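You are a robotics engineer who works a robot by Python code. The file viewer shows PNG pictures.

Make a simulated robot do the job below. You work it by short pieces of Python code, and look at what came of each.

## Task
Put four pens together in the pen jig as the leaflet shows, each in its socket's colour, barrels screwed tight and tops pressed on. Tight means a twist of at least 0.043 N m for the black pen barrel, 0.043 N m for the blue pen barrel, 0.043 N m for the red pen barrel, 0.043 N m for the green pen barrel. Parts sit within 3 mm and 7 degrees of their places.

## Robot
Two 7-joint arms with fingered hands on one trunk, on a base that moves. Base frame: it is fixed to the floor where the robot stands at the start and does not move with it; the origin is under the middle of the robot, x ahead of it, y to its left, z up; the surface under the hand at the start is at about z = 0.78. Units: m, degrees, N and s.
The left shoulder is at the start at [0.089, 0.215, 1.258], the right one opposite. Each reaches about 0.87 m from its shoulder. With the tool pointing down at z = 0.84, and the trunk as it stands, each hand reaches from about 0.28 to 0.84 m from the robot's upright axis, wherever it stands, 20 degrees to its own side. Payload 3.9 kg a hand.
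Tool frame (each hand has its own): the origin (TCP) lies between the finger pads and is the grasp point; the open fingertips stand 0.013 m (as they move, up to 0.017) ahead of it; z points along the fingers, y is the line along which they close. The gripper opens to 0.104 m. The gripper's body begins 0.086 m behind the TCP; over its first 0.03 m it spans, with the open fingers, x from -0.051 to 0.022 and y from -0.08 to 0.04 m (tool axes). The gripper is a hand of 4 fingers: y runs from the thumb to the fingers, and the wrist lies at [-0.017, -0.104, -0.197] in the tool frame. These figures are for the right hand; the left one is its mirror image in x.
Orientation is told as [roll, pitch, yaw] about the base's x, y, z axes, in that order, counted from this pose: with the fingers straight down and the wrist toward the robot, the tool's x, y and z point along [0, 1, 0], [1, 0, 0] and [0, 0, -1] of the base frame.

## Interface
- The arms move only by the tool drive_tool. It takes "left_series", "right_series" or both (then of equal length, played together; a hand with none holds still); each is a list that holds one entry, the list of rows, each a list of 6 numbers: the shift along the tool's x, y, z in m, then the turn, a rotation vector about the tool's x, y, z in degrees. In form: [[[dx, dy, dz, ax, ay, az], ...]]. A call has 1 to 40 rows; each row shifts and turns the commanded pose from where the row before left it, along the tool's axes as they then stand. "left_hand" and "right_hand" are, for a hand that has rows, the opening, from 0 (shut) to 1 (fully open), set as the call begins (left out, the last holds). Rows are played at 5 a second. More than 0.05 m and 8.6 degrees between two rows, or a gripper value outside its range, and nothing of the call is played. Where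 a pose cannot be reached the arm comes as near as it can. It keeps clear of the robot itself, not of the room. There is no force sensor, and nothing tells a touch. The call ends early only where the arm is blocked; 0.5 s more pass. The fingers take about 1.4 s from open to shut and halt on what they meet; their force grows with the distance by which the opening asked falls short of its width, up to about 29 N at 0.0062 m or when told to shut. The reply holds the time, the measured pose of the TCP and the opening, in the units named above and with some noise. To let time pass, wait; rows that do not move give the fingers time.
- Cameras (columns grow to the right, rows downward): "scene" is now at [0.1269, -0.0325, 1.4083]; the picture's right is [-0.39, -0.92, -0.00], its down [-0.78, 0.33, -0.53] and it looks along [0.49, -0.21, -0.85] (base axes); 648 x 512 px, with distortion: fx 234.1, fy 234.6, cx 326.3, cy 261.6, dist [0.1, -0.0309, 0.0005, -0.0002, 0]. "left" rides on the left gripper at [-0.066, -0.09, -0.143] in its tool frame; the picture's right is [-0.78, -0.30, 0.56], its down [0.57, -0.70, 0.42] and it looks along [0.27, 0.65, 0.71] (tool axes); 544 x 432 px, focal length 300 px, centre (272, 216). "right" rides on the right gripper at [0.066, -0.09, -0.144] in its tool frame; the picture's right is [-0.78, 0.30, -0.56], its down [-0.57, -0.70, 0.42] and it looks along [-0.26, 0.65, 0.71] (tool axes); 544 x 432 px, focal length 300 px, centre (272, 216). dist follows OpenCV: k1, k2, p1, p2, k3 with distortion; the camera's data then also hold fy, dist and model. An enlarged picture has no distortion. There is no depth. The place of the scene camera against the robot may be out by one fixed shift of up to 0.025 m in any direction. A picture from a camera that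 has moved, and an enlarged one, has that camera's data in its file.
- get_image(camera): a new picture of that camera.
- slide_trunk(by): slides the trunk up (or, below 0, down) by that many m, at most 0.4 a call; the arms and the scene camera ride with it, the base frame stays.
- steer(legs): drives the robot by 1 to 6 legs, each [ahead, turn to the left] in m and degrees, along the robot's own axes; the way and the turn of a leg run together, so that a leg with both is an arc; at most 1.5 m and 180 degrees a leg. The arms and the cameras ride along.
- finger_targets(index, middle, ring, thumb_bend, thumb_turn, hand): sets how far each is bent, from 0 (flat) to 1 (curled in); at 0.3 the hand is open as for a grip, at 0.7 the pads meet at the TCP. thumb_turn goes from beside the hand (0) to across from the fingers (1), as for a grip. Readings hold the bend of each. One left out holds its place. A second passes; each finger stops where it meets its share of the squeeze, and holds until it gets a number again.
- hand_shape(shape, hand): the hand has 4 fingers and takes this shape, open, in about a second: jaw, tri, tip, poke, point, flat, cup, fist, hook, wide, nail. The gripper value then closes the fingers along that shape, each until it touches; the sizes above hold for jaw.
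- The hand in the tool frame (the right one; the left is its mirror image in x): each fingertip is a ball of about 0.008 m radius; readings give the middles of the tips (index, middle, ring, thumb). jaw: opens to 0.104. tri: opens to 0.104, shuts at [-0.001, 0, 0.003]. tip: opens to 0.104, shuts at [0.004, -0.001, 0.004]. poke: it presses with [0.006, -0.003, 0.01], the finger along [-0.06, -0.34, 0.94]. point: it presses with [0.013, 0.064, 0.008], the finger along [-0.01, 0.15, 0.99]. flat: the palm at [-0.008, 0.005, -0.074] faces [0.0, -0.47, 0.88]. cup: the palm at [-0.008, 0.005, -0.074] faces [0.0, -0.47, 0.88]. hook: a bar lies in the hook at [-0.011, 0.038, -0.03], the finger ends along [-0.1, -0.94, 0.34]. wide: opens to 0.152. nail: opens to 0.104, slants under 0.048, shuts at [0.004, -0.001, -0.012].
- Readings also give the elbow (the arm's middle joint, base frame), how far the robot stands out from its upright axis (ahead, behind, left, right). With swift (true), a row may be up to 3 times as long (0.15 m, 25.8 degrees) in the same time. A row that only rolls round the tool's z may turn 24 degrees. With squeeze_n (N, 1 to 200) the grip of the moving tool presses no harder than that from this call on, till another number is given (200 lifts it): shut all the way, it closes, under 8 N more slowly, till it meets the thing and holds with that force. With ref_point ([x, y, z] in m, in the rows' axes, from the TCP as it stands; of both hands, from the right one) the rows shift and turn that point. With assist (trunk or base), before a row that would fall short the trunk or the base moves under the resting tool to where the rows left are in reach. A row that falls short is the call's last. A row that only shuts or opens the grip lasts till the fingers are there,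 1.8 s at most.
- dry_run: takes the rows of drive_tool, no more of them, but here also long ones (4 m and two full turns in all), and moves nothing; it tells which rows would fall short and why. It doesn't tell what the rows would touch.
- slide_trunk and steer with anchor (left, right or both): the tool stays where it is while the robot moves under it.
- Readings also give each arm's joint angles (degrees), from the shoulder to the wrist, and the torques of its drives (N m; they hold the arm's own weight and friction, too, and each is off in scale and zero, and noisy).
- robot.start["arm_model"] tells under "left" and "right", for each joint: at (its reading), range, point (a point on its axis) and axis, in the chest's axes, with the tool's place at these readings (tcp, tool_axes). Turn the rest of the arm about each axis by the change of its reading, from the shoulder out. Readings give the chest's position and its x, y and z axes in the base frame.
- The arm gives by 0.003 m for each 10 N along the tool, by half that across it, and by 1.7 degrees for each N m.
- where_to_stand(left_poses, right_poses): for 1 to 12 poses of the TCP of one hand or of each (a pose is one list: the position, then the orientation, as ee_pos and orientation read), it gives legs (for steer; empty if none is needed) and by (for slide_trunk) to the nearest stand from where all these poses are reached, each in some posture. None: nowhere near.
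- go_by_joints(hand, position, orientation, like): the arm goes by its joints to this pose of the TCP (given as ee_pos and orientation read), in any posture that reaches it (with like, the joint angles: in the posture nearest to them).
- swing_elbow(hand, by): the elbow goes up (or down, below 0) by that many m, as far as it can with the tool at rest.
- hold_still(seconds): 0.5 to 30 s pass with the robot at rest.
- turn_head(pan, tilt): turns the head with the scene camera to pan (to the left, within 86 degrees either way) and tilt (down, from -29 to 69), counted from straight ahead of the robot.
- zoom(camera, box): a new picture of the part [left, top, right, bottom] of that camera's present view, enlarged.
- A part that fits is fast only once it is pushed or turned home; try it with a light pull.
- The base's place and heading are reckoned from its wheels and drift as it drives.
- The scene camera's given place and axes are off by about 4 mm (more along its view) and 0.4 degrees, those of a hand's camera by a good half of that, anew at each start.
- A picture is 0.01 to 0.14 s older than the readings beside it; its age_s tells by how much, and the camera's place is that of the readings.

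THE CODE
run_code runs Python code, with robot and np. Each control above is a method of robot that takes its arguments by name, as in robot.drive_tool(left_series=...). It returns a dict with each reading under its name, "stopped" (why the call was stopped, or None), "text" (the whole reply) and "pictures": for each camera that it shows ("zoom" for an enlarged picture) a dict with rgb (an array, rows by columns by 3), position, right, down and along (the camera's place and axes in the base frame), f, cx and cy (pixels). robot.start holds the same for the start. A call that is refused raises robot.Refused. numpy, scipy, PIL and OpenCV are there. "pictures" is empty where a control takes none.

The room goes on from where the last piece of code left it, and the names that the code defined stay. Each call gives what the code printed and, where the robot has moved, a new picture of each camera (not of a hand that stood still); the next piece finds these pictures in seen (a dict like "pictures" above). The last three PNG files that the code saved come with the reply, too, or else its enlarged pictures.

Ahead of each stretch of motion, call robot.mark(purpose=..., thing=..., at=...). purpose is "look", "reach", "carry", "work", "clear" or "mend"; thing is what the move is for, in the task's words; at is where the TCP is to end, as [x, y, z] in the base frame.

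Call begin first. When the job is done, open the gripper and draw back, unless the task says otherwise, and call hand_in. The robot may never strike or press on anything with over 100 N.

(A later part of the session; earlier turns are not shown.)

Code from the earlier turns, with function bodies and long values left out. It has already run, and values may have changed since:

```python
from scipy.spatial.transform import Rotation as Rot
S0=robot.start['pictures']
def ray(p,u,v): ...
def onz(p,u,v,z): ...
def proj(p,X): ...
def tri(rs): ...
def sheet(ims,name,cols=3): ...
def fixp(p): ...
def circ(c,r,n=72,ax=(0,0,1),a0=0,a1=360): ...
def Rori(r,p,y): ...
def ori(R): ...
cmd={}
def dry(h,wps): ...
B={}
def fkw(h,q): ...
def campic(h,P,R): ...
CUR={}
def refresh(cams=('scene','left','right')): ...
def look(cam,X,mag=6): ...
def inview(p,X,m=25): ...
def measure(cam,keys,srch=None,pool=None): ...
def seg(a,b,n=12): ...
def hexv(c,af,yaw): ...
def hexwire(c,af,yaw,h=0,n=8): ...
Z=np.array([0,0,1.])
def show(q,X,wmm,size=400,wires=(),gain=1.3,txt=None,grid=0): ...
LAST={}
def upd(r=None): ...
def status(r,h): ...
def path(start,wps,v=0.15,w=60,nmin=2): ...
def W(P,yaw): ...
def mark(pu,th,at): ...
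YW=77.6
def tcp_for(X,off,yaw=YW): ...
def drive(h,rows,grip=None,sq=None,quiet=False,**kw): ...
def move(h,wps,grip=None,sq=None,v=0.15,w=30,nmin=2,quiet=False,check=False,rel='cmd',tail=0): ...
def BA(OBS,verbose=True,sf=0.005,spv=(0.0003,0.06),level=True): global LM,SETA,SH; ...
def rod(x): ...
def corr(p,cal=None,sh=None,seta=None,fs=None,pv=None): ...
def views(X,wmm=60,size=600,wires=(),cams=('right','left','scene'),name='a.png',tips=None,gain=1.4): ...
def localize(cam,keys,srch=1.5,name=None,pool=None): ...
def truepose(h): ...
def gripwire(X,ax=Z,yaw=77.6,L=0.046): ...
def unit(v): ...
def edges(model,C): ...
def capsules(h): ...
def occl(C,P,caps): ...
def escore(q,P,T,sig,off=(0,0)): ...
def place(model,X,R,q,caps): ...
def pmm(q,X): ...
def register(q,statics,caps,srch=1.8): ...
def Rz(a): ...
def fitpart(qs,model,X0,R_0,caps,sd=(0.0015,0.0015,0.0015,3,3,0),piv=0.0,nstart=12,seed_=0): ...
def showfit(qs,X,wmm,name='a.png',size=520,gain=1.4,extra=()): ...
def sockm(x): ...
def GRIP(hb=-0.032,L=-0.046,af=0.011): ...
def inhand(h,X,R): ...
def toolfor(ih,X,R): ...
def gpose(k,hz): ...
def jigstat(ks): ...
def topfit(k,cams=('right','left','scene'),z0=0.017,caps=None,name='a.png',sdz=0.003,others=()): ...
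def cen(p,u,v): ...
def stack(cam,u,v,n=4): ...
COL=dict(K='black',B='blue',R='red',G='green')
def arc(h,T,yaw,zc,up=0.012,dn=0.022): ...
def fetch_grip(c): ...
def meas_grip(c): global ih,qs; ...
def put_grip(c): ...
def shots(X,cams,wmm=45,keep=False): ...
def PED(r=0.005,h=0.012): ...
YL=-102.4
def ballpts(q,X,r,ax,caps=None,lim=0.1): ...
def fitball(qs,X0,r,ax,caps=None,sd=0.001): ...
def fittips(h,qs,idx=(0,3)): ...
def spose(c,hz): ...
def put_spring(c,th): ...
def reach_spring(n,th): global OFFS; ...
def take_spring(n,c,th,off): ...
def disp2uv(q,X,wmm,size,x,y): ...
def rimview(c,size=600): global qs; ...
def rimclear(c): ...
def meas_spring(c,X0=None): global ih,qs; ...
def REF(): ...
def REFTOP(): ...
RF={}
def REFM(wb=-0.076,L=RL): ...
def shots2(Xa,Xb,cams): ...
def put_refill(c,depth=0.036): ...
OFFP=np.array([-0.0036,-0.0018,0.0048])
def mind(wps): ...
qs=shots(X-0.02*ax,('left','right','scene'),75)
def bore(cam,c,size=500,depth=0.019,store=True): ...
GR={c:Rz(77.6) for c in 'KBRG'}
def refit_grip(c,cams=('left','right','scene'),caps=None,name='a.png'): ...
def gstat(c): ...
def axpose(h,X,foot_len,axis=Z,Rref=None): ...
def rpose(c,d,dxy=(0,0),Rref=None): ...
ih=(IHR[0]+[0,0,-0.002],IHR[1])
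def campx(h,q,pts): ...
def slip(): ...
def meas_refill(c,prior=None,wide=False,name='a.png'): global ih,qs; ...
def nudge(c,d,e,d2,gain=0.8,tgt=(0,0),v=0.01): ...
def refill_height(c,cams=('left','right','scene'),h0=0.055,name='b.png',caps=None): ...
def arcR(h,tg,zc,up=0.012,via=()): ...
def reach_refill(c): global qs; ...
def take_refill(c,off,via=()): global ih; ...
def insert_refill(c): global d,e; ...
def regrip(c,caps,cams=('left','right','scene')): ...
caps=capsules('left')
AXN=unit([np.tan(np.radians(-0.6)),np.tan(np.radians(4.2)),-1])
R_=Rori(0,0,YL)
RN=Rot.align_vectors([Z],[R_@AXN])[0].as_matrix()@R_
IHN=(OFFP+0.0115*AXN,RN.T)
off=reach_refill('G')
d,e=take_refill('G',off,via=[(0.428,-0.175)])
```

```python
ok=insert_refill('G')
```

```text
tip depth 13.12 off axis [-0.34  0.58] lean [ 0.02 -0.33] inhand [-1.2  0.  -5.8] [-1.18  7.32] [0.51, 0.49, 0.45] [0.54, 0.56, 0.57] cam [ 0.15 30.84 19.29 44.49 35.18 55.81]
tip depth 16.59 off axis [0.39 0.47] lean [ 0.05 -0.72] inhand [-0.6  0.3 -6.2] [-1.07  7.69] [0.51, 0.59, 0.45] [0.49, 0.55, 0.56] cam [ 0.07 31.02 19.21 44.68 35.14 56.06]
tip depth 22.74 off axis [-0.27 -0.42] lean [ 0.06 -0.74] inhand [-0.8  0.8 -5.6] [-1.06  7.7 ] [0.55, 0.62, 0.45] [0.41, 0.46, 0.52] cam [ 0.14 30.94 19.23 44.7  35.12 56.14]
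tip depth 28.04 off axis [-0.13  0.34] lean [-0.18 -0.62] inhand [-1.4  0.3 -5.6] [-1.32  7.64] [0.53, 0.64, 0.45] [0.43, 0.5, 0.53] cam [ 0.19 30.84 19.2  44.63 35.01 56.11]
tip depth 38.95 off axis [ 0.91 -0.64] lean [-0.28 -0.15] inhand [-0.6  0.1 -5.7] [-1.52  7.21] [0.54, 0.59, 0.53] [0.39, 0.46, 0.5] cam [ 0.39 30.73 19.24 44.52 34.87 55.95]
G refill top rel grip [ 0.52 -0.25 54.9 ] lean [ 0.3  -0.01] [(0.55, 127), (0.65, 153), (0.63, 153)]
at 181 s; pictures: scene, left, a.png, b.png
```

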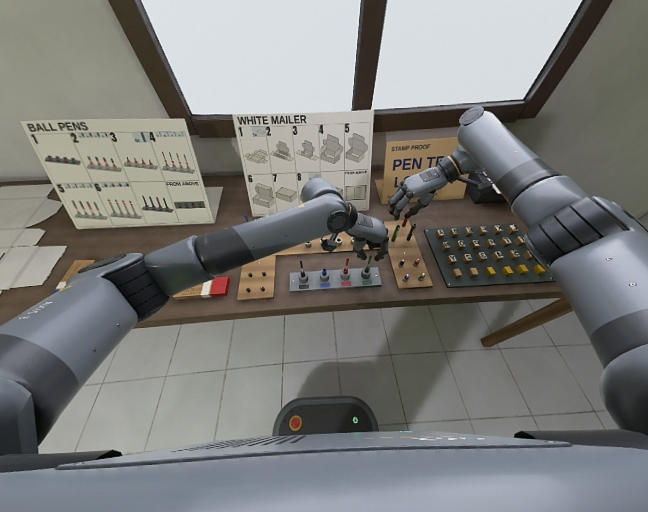

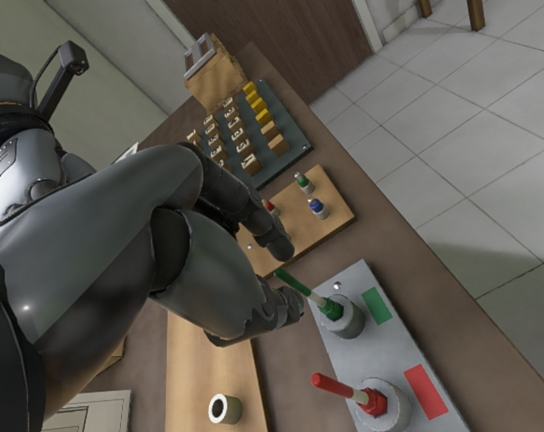

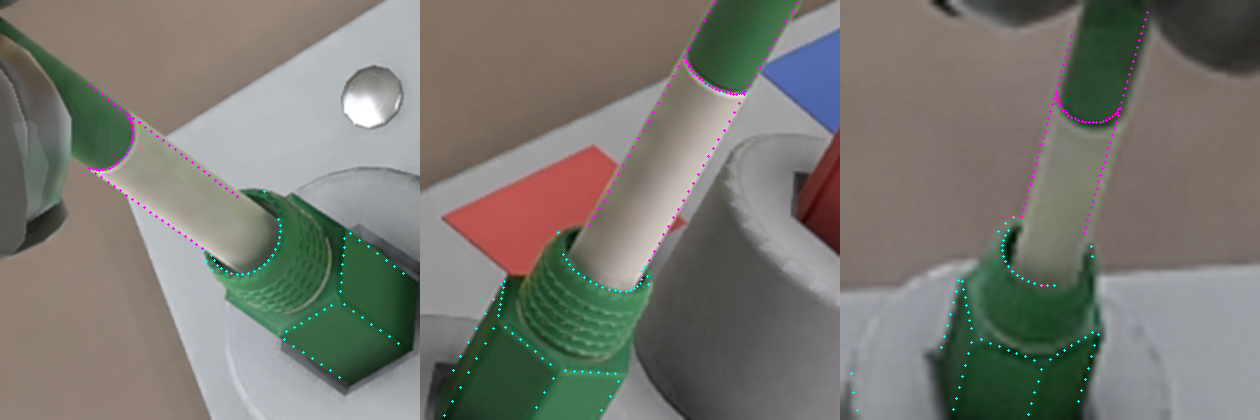

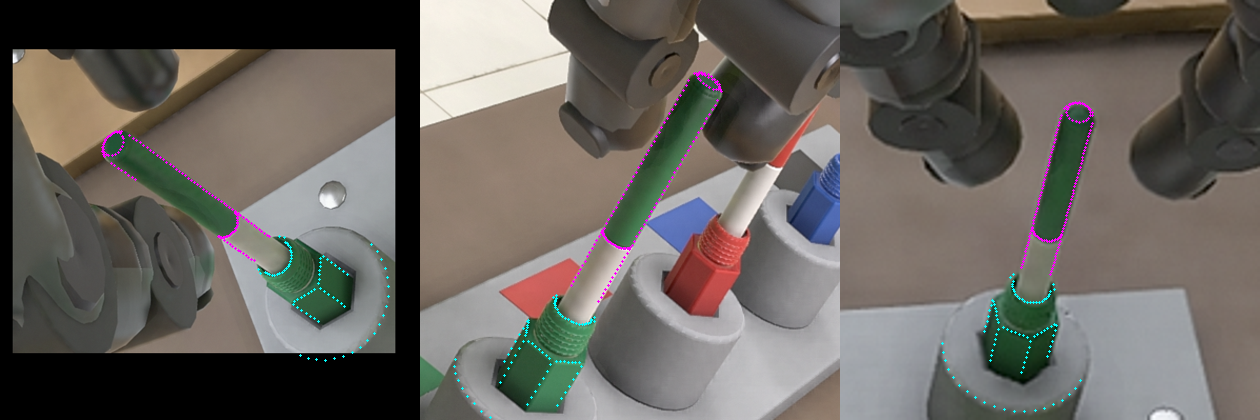

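```python
cs=corr(CUR['scene']); print('leaflet feet',onz(cs,211,223,0.78),onz(cs,251,216,0.78),onz(cs,367,211,0.78))
print(tri([ray(corr(B['s_ref']) and cs,186,118),ray(corr(dict(fixp(dict(S0['scene'])),cam='scene',set='A',view='Ascene')),149,137)]))
off=reach_refill('B'); assert np.abs(off-OFFP).max()<0.002
d,e=take_refill('B',off-[0.0003,0,0],via=[(0.45,-0.115)])
```

```text
leaflet feet [0.7201 0.1878 0.78  ] [0.7163 0.053  0.78  ] [ 0.6195 -0.3568  0.78  ]
(array([0.7898, 0.1255, 1.077 ]), [np.float64(0.000949435868669173), np.float64(0.0009494358686694156)])
[(array([-0.2, -0.6]), np.float64(0.74)), (array([-2. ,  0.1]), np.float64(0.66)), (array([-0.2, -0.2]), np.float64(0.68))]
 tip 0 seen in tool [-6.3 11.5  5.5] read [-8.7 13.5  3.9] 32.3
 tip 3 seen in tool [  0.7 -17.3   2.7] read [ -0.3 -15.5   2.4] 14.6
pinch in tool [-2.8005 -2.8968  4.1133]
tip depth -6.35 off axis [-0.63  0.35] lean [0.07 0.62] inhand [-4.3 -1.8 -7.1] [-0.51  3.79] [0.48, 0.55, 0.44] [0.54, 0.55, 0.64] cam [ 1.21 30.69 20.05 42.87 35.46 52.82]
at 193 s; pictures: scene, left, b.png, a.png
```

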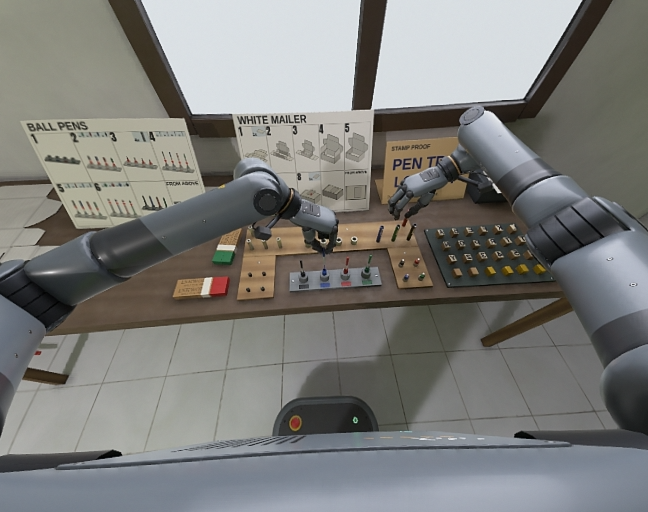

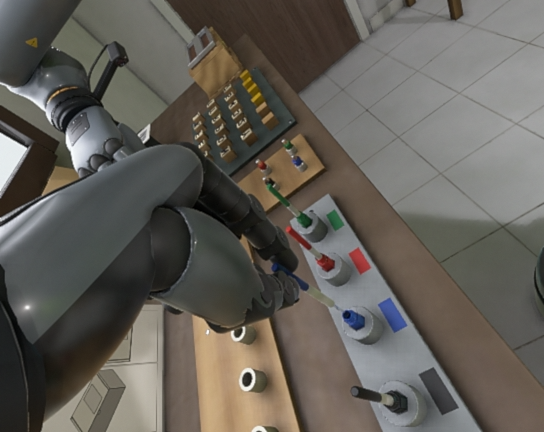

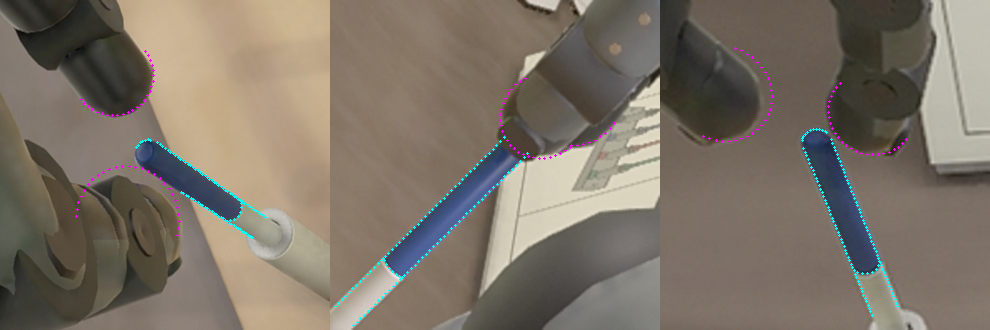

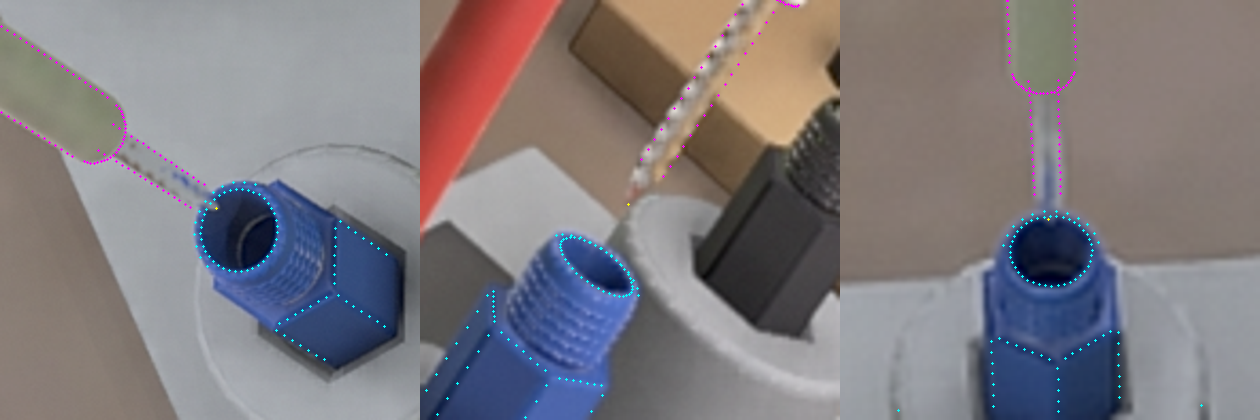

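```python
ok=insert_refill('B')
```

```text
tip depth 12.55 off axis [-0.62  0.68] lean [-0.09 -0.24] inhand [-4.8 -1.5 -7.5] [-0.39  4.27] [0.5, 0.55, 0.47] [0.53, 0.52, 0.57] cam [ 1.42 30.59 20.14 42.83 35.47 52.86]
tip depth 16.98 off axis [0.09 0.66] lean [ 0.09 -0.09] inhand [-4.5 -2.4 -7.6] [-0.25  4.08] [0.53, 0.56, 0.51] [0.5, 0.52, 0.53] cam [ 1.32 30.71 20.16 42.88 35.58 52.84]
tip depth 18.95 off axis [ 0.96 -1.38] lean [-0.47  0.01] inhand [ -4.2  -0.9 -10.7] [-0.82  4.11] [0.57, 0.61, 0.46] [0.48, 0.52, 0.54] cam [ 0.67 29.66 19.46 42.31 34.82 52.65]
BLOCKED?
at 197 s; pictures: scene, left, a.png
```

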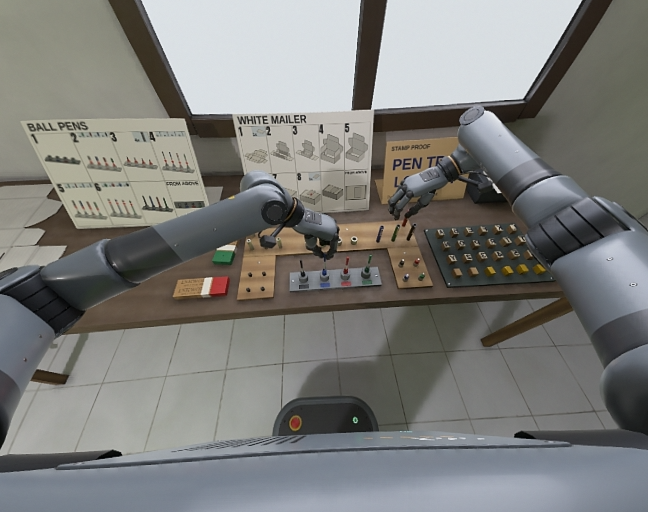

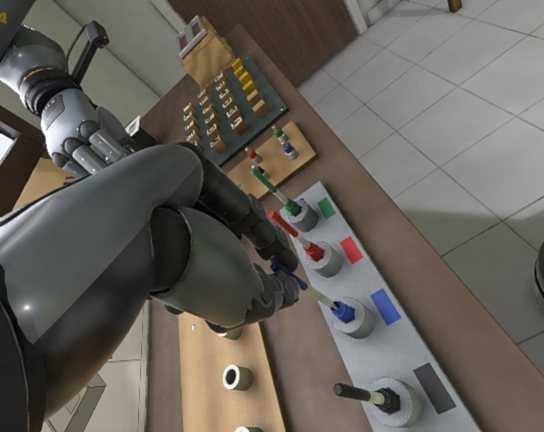

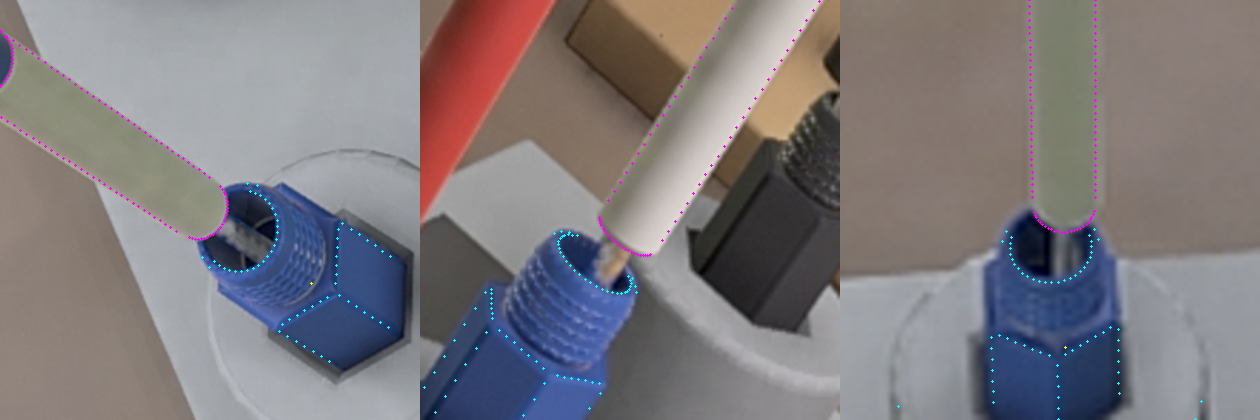

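```python
P,R=cmd['left']; mark('mend','blue refill (tip on the spring)',P+0.003*Z)
move('left',[(P+0.003*Z,R),(P+0.0035*Z-0.7*e,R)],v=0.008,quiet=True,tail=1,nmin=3)
d,e=meas_refill('B',ih)
```

```text
tip depth 18.90 off axis [ 1.07 -1.16] lean [-1.43  0.95] inhand [-5.2 -1.8 -7.3] [-1.96  3.39] [0.52, 0.58, 0.51] [0.49, 0.54, 0.52] cam [ 1.45 30.23 19.48 42.72 34.13 52.87]
at 199 s; pictures: scene, a.png
```

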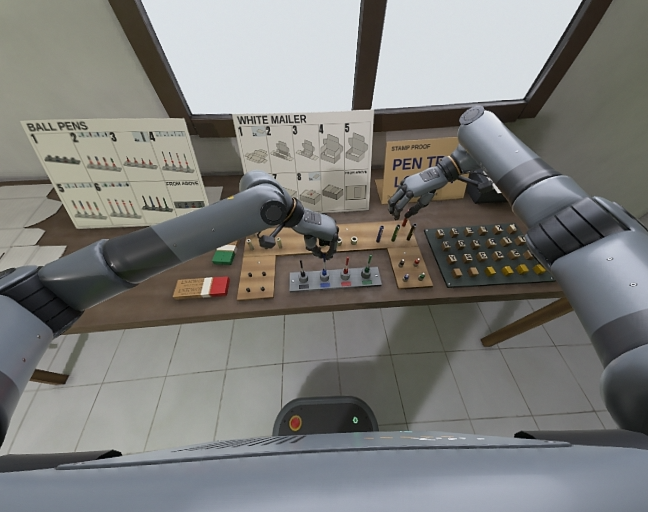

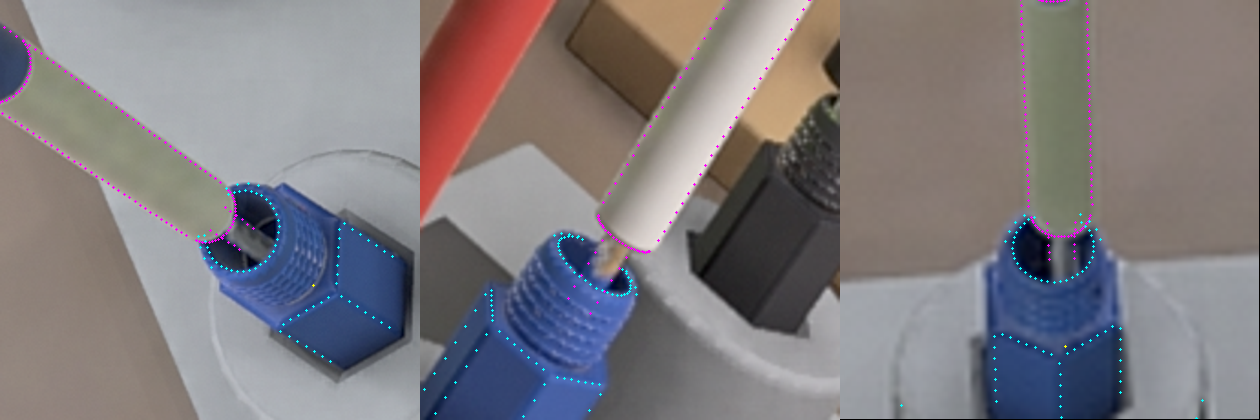

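```python
P,R=cmd['left']
move('left',[(P+0.0025*Z,R)],v=0.008,quiet=True,tail=1,nmin=3)
d,e=meas_refill('B',ih)
```

```text
tip depth 15.74 off axis [0.28 1.54] lean [-0.27 -0.52] inhand [-4.1 -2.2 -8. ] [-0.51  4.58] [0.53, 0.56, 0.49] [0.5, 0.52, 0.51] cam [ 1.28 30.41 20.07 42.9  35.46 53.13]
at 200 s; pictures: scene, left, a.png
```

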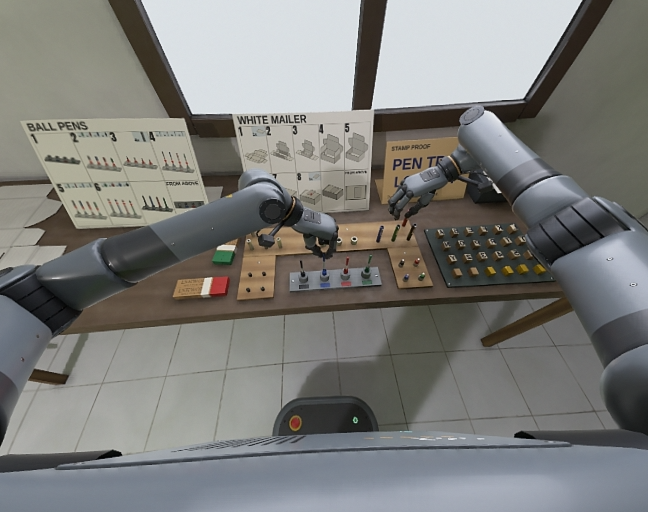

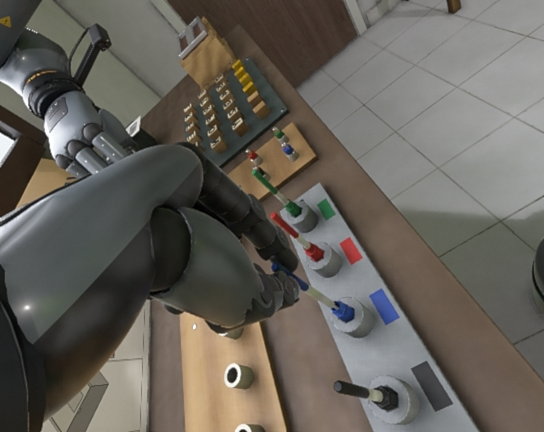

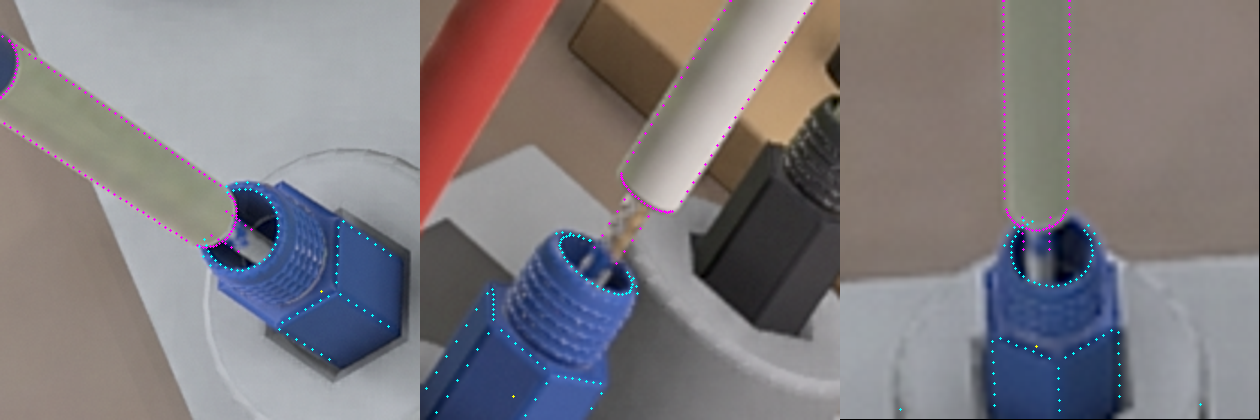

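```python
mark('carry','blue refill',rpose('B',0.04)[0])
nudge('B',d,e,0.0172,gain=0.7); d,e=meas_refill('B',ih)
if np.linalg.norm(e)>0.0007:
    nudge('B',d,e,max(d+0.0002,0.0178),gain=0.5); d,e=meas_refill('B',ih)
if np.linalg.norm(e)<0.0008:
    nudge('B',d,e,0.0215,gain=0.3); d,e=meas_refill('B',ih)
```

```text
tip depth 17.31 off axis [-0.32 -0.24] lean [-0.45 -0.11] inhand [-4.8 -2.  -7.9] [-0.77  4.22] [0.52, 0.55, 0.49] [0.5, 0.53, 0.52] cam [ 1.27 30.42 20.02 42.89 35.34 53.08]
tip depth 22.28 off axis [ 0.29 -0.44] lean [-0.23 -0.65] inhand [-3.7 -1.1 -7.1] [-0.44  4.7 ] [0.55, 0.65, 0.48] [0.48, 0.45, 0.51] cam [ 1.3  30.36 20.01 42.87 35.38 53.15]
at 201 s; pictures: scene, left, a.png
```

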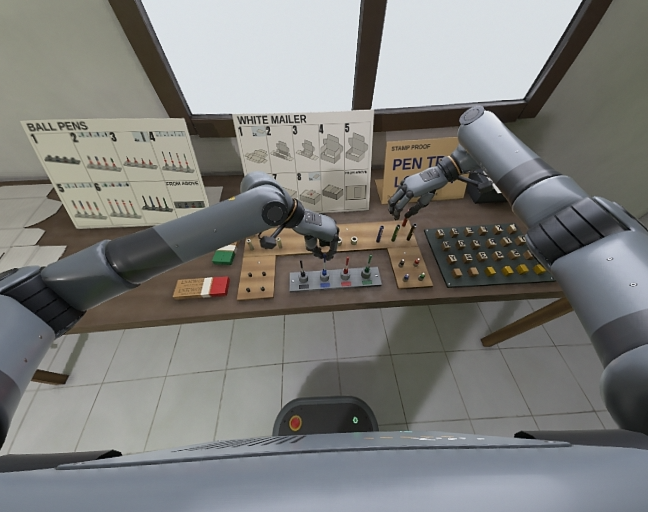

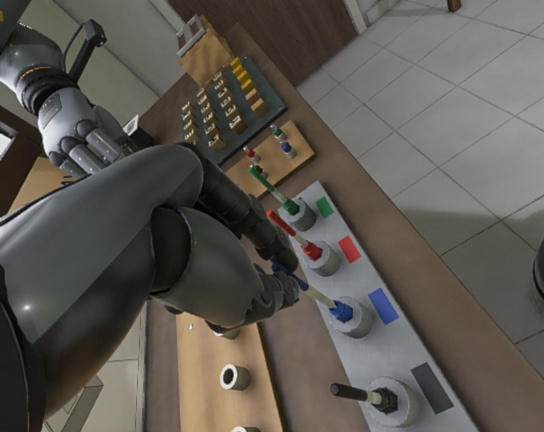

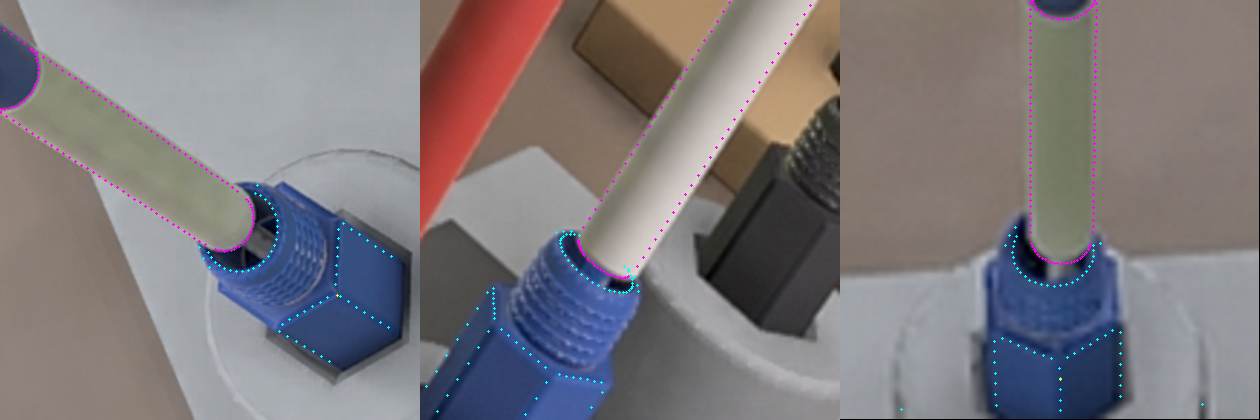

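```python
s0=slip(); good=True
for d2,g,v in [(0.028,0.7,0.012),(0.039,0.5,0.016)]:
    nudge('B',d,e,d2,gain=g,v=v); d,e=meas_refill('B',ih)
    if d<d2-0.0017: good=False; print('BLOCKED?'); break
if good:
    mark('clear','blue refill',cmd['left'][0]+0.03*Z); drive('left',[[0.]*6],grip=0.16,quiet=True); refill_height('B')
# barrels: sizes and clip direction
X=LM['bB']; 
q=shots2(X,X-0.075*Z,['right'])[0]
def BAR(L=0.0703,r=0.0059): return [('circ',0,0.00435,40),('circ',0,r,40),('sil',-0.001,r,-L,r),('near',-L,r,40)]
sheet([show(corr(p),LM['bG']-0.035*Z,110,500,[np.vstack([circ(LM['bG']-d_*Z,0.0059,24) for d_ in (0,0.0703)])]) for p in (B['r_bar'],B['s_bar'])]+[show(q,X-0.03*Z,100,500)],'c.png',3)
```

```text
tip depth 28.15 off axis [-0.11 -0.05] lean [-0.56 -0.5 ] inhand [-4.5 -1.3 -6.9] [-0.8   4.62] [0.58, 0.68, 0.52] [0.41, 0.45, 0.54] cam [ 1.32 30.15 20.06 42.82 35.39 53.19]
tip depth 38.91 off axis [0.17 0.15] lean [-0.76 -0.49] inhand [-4.7 -1.4 -7. ] [-0.99  4.65] [0.59, 0.67, 0.56] [0.42, 0.46, 0.52] cam [ 1.34 30.13 19.96 42.81 35.2  53.2 ]
B refill top rel grip [ 0.11  0.45 55.15] lean [-0.04 -0.11] [(0.56, 129), (0.6, 103), (0.64, 153)]
at 206 s; pictures: scene, left, a.png, b.png, c.png
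```

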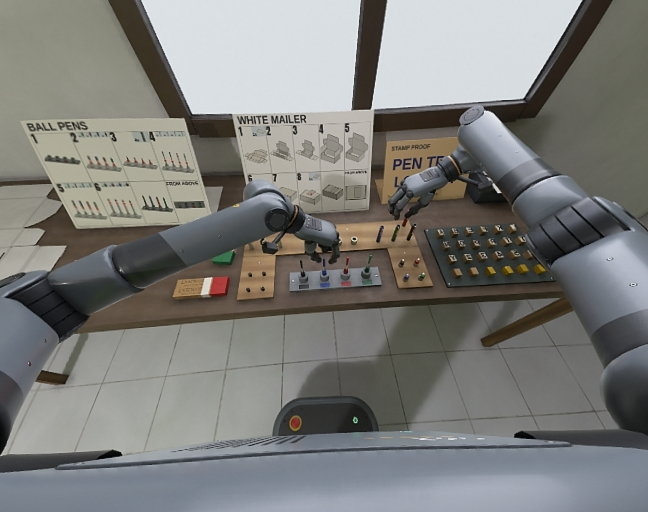

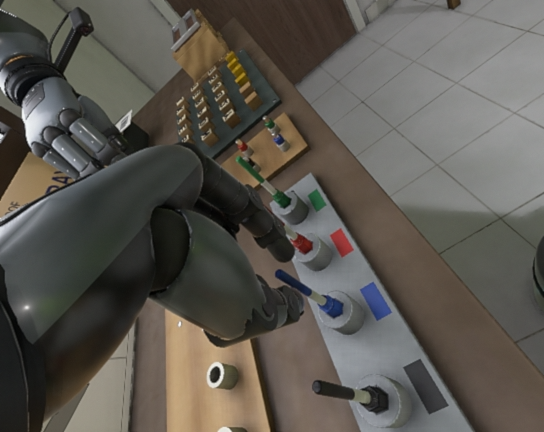

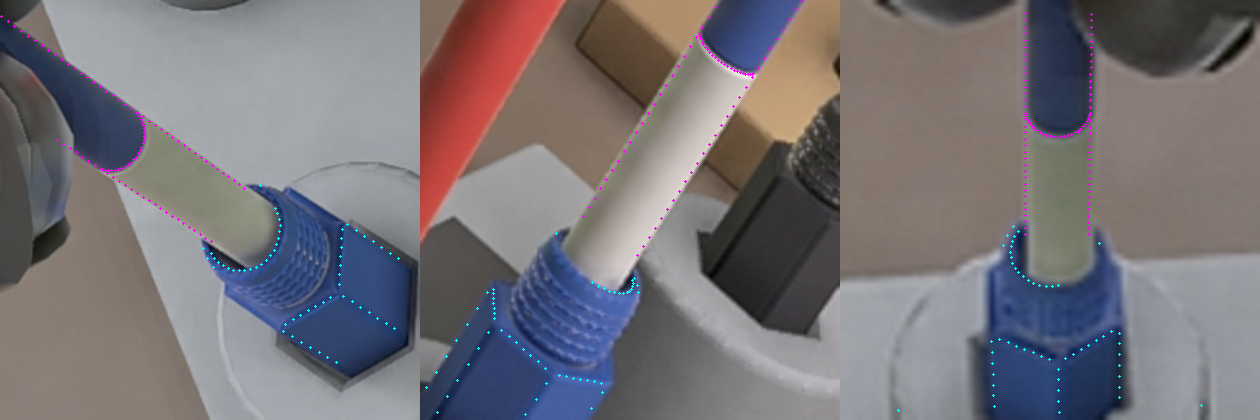

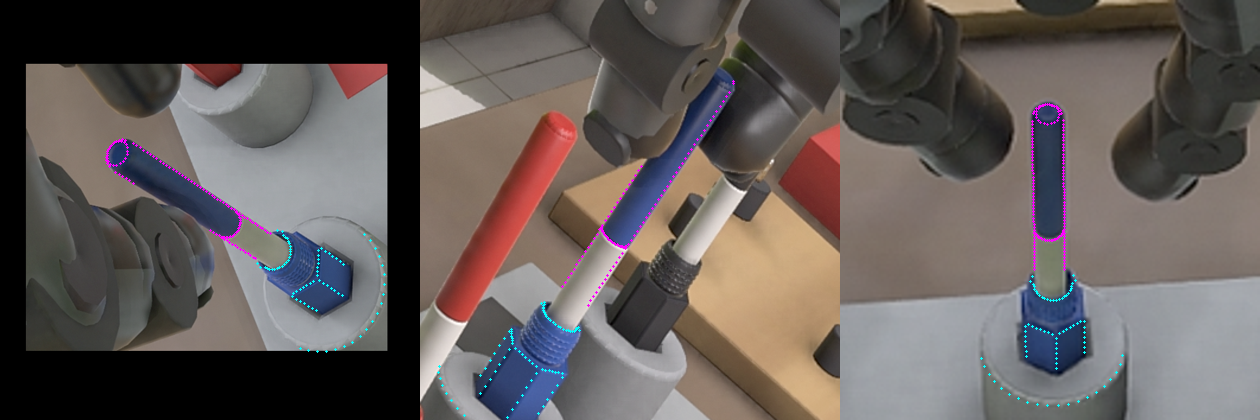

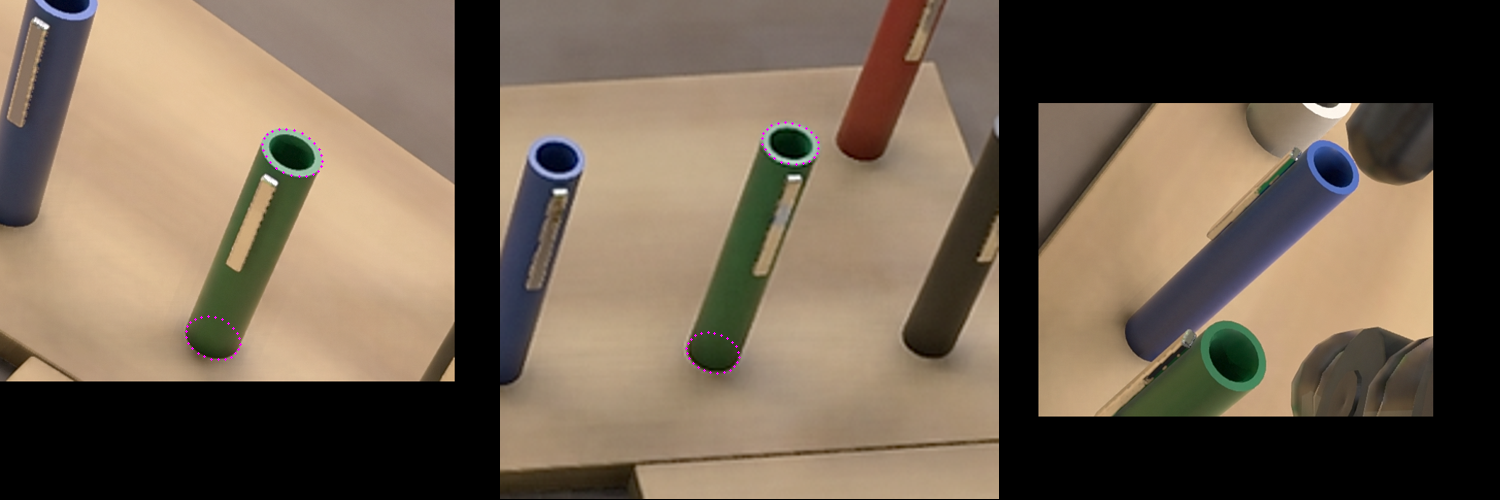

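```python
LW=(np.array([0.41,0.19,0.915]),Rori(0,0,-86)@rod(np.radians([-15,0,0])))
c=campic('left',*LW); print(c['position'],proj(c,[LM[k]+dz*Z for k in ['HK','HG'] for dz in (0,0.15)]).round().tolist())
P0,R_0=cmd['left']; mark('clear','blue refill (left hand draws back to the side)',LW[0])
move('left',[(P0+0.028*Z,R_0),(P0+[0.008,0.04,0.048],R_0),(np.array([0.41,0.10,0.935]),Rori(0,0,-91)@rod(np.radians([-11,0,0]))),LW],v=0.15,check=True,quiet=True)
for k in 'GK':
    P=LM['T'+k]*[1,1,0]+0.895*Z
    print(k,dry('right',[(*(P+0.06*Z),y) for y in [80,100,120,135,150,165,180]]).split('\n')[0][:230])
    print(k,dry('right',[(*P,y) for y in [80,40,10,-10,-25,-40,-55,-70,-90]]).split('\n')[0][:230])
```

```text
[0.3352 0.3091 1.0302] [[304.0, 175.0], [233.0, 91.0], [305.0, 115.0], [253.0, 43.0]]
G every row is in reach
G every row is in reach
K every row is in reach
K every row is in reach
at 210 s; pictures: scene, left
```

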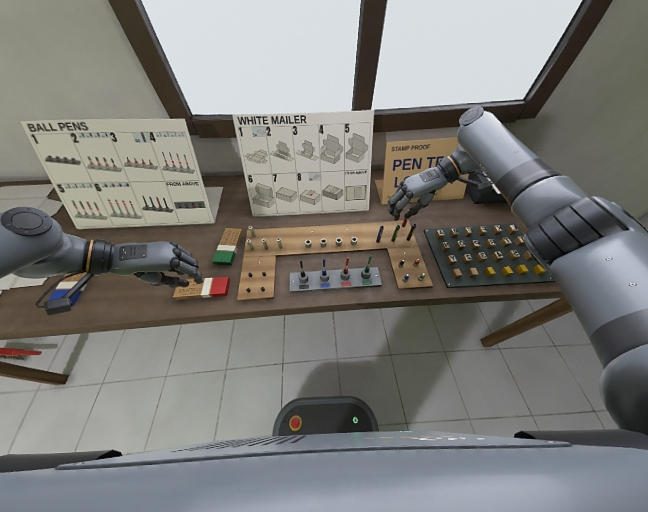

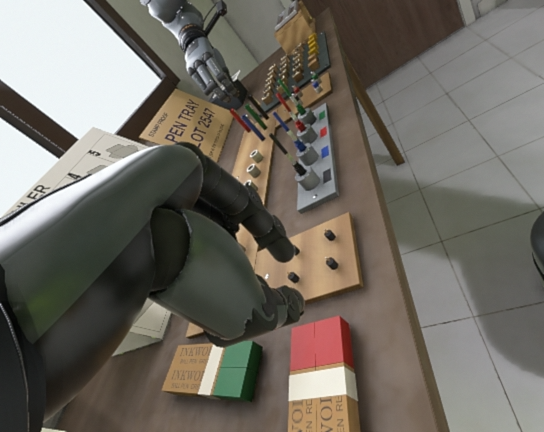

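```python
YB=47.6; BL=0.070; BR=0.0058
BARM=[('circ',0,0.00435,40),('circ',0,BR,40),('sil',-0.001,BR,-BL,BR),('near',-BL,BR,50)]
OFFB=np.array([-0.0018,0.0008,0.0035]); GD=0.008
def reach_barrel(c,zc=None):
    global qs
    X=LM['b'+c]; T=tcp_for(X-GD*Z,OFFB,YB); mark('reach',COL[c]+' pen barrel',T)
    if zc is None: wps=[W(T+0.021*Z,YB)]
    else: wps=arcR('right',W(T+0.021*Z,YB),zc)
    move('right',wps,grip=0.24,v=0.14,w=40,quiet=True,check=True,tail=1)
    caps=capsules('right'); qs=shots(X-0.008*Z,('right','left','scene'),75)
    for q in qs: register(q,[(BARM,X,np.eye(3))],caps,2.5)
    print([(q['reg'][0].round(1),round(q['reg'][1],2)) for q in qs])
    tp=fittips('right',[q for q in qs if q['reg'][1]>0.35],(0,1,3)); showfit(qs,X+0.002*Z,65,'b.png',size=400)
    P,R=cmd['right']; t=np.array(LAST['right']['right_fingertips'])[[0,1,3]]
    bias=np.mean([R.T@(x-P) for x in tp],0)-t.mean(0); print('hand offset seen, tool mm',(bias*1e3).round(2))
    return bias
bias=reach_barrel('G')
```

```text
[(array([0.4, 0.3]), np.float64(0.74)), (array([-2.5,  1.9]), np.float64(0.67)), (array([0.2, 0.1]), np.float64(0.78))]
 tip 0 seen in tool [ 9.8 22.7  6.3] read [ 8.4 20.9  4.4] 45.3
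 tip 1 seen in tool [-9.9 21.3  5.7] read [-10.7  20.1   2.8] 29.0
 tip 3 seen in tool [  0.6 -20.6   3.4] read [ -0.3 -21.6   2.2] 40.4
hand offset seen, tool mm [1.07 1.33 2.02]
at 211 s; pictures: scene, right, b.png
```

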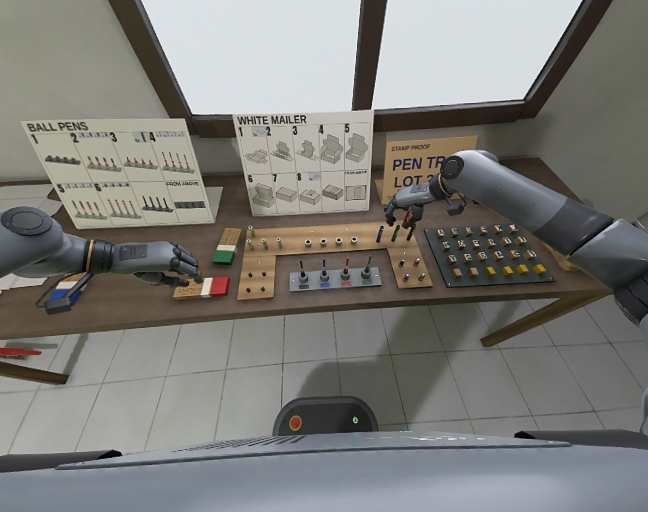

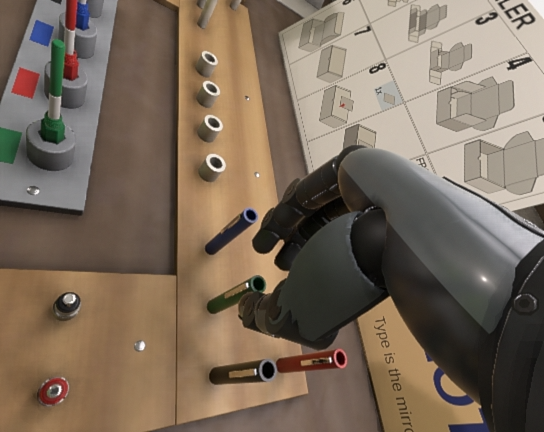

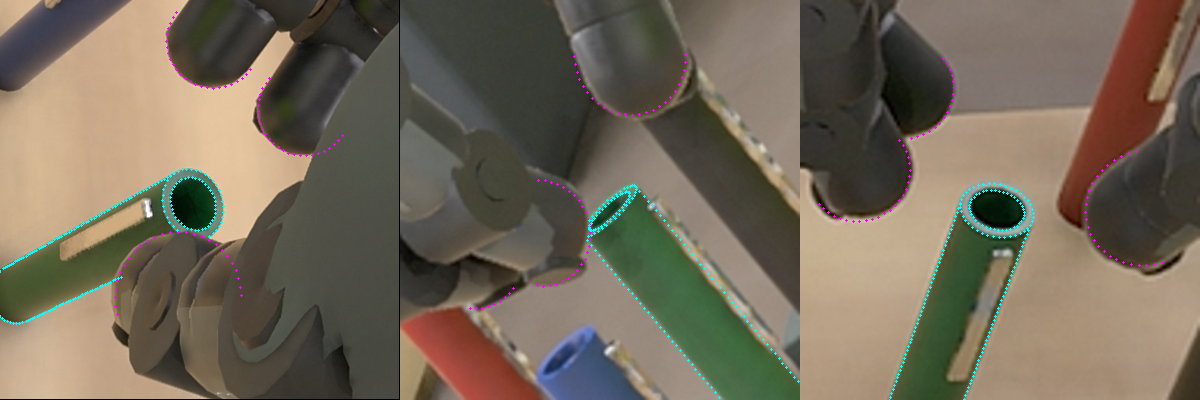

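```python
def take_barrel(c,bias):
    X=LM['b'+c]; th=COL[c]+' pen barrel'; T=tcp_for(X-GD*Z,np.array([-0.0018,0.0003,0.0035])+bias*[1,1,0.7],YB)
    mark('reach',th,T); move('right',[W(T+0.012*Z,YB),W(T,YB)],v=0.05,quiet=True)
    drive('right',[[0.]*6],grip=0,sq=10)
    T1=tcp_for(LM['F'+c]+(0.005+BL-GD)*Z,OFFB,YW); mark('carry',th,T1)
    move('right',arcR('right',W(T1,YW),T1[2]+0.010,up=0.045),v=0.13,w=30,quiet=True,check=True,tail=1)
def refstat(c):
    X,R=RF['in'+c]; return [([('far',-0.0006,0.0025,24),('circ',0,0.002,16),('sil',-0.002,0.0027,-0.05,0.0027),('near',-0.036,0.0027,40)],X,R)]
def meas_barrel(c,prior=None,wide=False,name='a.png',cams=('right','left','scene'),ref='refill'):
    global ih,qs
    caps=capsules('right'); P,R=cmd['right']; G_=LM['T'+c]
    X0=P+R@prior[0]; R_0=R@prior[1]; b=R_0@Z; sd=(0.0012,0.0012,0.0015,3,3,0) if wide else (0.0008,0.0008,0.0012,1,1,0)
    qs=shots2(X0+0.004*Z,G_-0.018*Z if ref=='grip' else LM['F'+c]-0.04*Z,cams)
    oc=caps+[(X0,X0-b*(BL-0.005),0.0068)]
    for q in qs: register(q,refstat(c) if ref=='refill' else [([('hexnear',-0.008,0.011),('hexv',-0.009,0.011,-0.021),('sil',-0.001,0.0044,-0.007,0.0044)],G_,GR[c]),([('near',0.0008,0.0136,40),('hexnear',0.0008,0.013)],LM['H'+c],Rz(77.6))],oc,3.0)
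    Xs,Rs=max((fitpart(qs,BARM,X0,R_0,caps,sd=sd,piv=-0.008,nstart=30,seed_=s_)+(sum(q['psc'][0] for q in qs),) for s_ in range(3)),key=lambda t:t[2])[:2]
    Xs,Rs=fitpart(qs,BARM,Xs,Rs,caps,sd=(0.0005,0.0005,0.0007,0.5,0.5,0),piv=-0.04,nstart=4)
    ih=inhand('right',Xs,Rs); foot=Xs-Rs@Z*BL; ref_=G_ if ref=='grip' else LM['F'+c]; e=foot-ref_
    print('foot rel',ref,(e*1e3).round(2),'lean',np.degrees((Rs@Z)[:2]).round(2),'inhand',(ih[0]*1e3).round(1),np.degrees((ih[1]@Z)[:2]).round(2),[q.get('psc')[0] for q in qs],[(q['reg'][0].round(1).tolist(),float(round(q['reg'][1],2))) for q in qs])
    if name: sheet([show(q,foot+(0.012 if ref=='refill' else 0.002)*Z,75 if ref=='refill' else 45,450,[q['part'],q['static']],gain=1.3) for q in qs],name,3)
    return e
take_barrel('G',bias)
IHB=(OFFB-[0,0,GD],Rori(0,0,YW).T)
e=meas_barrel('G',IHB,True)
```

```text
right P [ 0.4627 -0.3817  0.8529] ori [-0.06  0.2  47.74] w 0.0054 t 213.9 stop None
  tips [[0.007, 0.0081, 0.0037], [-0.0115, 0.0077, 0.004], [-0.0299, -0.0071, -0.0553], [-0.0003, -0.0122, 0.002]] bend [0.7, 0.7, 0.95, 0.67, 1.0] q [39.1, 55.2, -44.3, 84.0, 90.6, -55.5, -42.5]
  meas-cmd mm [-0.1456  0.9401 -1.1805] [-0.19  0.09  0.14]
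foot rel refill [-0.26 -2.02  4.6 ] lean [0.51 2.76] inhand [-1.9  2.2 -4. ] [0.1  2.81] [0.57, 0.58, 0.63] [([0.6, -0.2], 0.66), ([-2.1, 1.4], 0.56), ([0.3, -0.1], 0.63)]
at 217 s; pictures: scene, right, a.png
```

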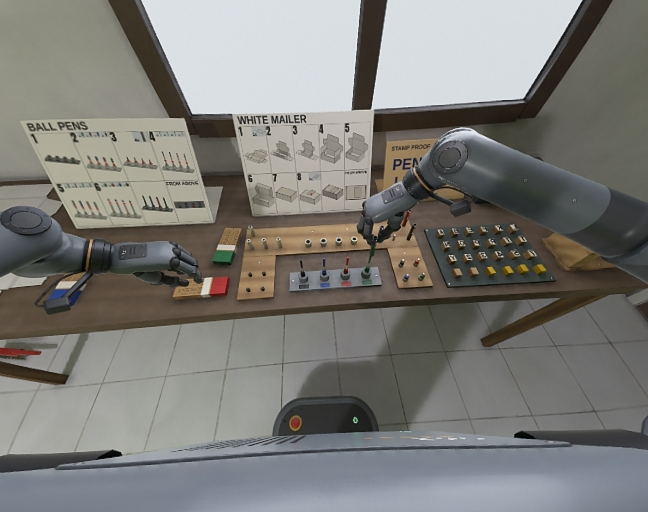

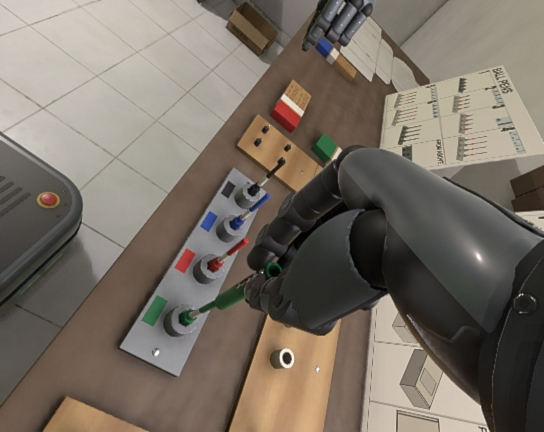

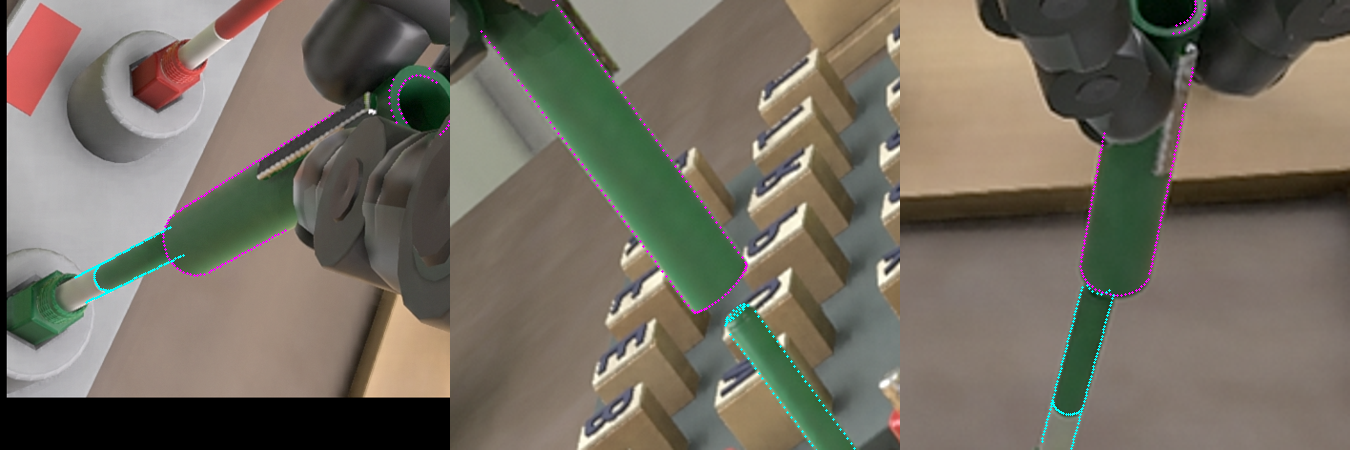

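```python
def bpose(X,axis=Z): return axpose('right',X,BL,axis)
def lower_barrel(c):
    global e
    F_=LM['F'+c]; G_=LM['T'+c]; th=COL[c]+' pen barrel'; a=unit(F_-G_); mark('carry',th,bpose(G_)[0])
    move('right',[bpose(F_+0.002*Z,a),bpose(F_-0.001*a,a),bpose(F_-0.006*a,a)],v=0.015,w=6,quiet=True,tail=1)
    e=meas_barrel(c,ih)
    if e[2]>-0.004: print('BLOCKED?'); return False
    move('right',[bpose(F_-0.02*a,a),bpose(G_+0.0025*a,a)],v=0.04,w=6,quiet=True,tail=1)
    e=meas_barrel(c,ih,ref='grip'); return True
lower_barrel('G')
```

```text
foot rel refill [ 0.94  0.55 -5.95] lean [0.09 0.2 ] inhand [-2.1  3.4 -4. ] [0.65 3.16] [0.55, 0.55, 0.63] [([0.2, 0.2], 0.69), ([-2.1, 1.4], 0.62), ([0.1, 0.3], 0.63)]
foot rel grip [ 0.05 -0.89  3.35] lean [ 0.48 -0.35] inhand [-2.2  2.4 -4.9] [0.69 3.06] [0.57, 0.55, 0.66] [([-0.6, -0.2], 0.4), ([-2.4, 1.4], 0.53), ([0.1, 0.2], 0.58)]
at 221 s; pictures: scene, right, a.png
```

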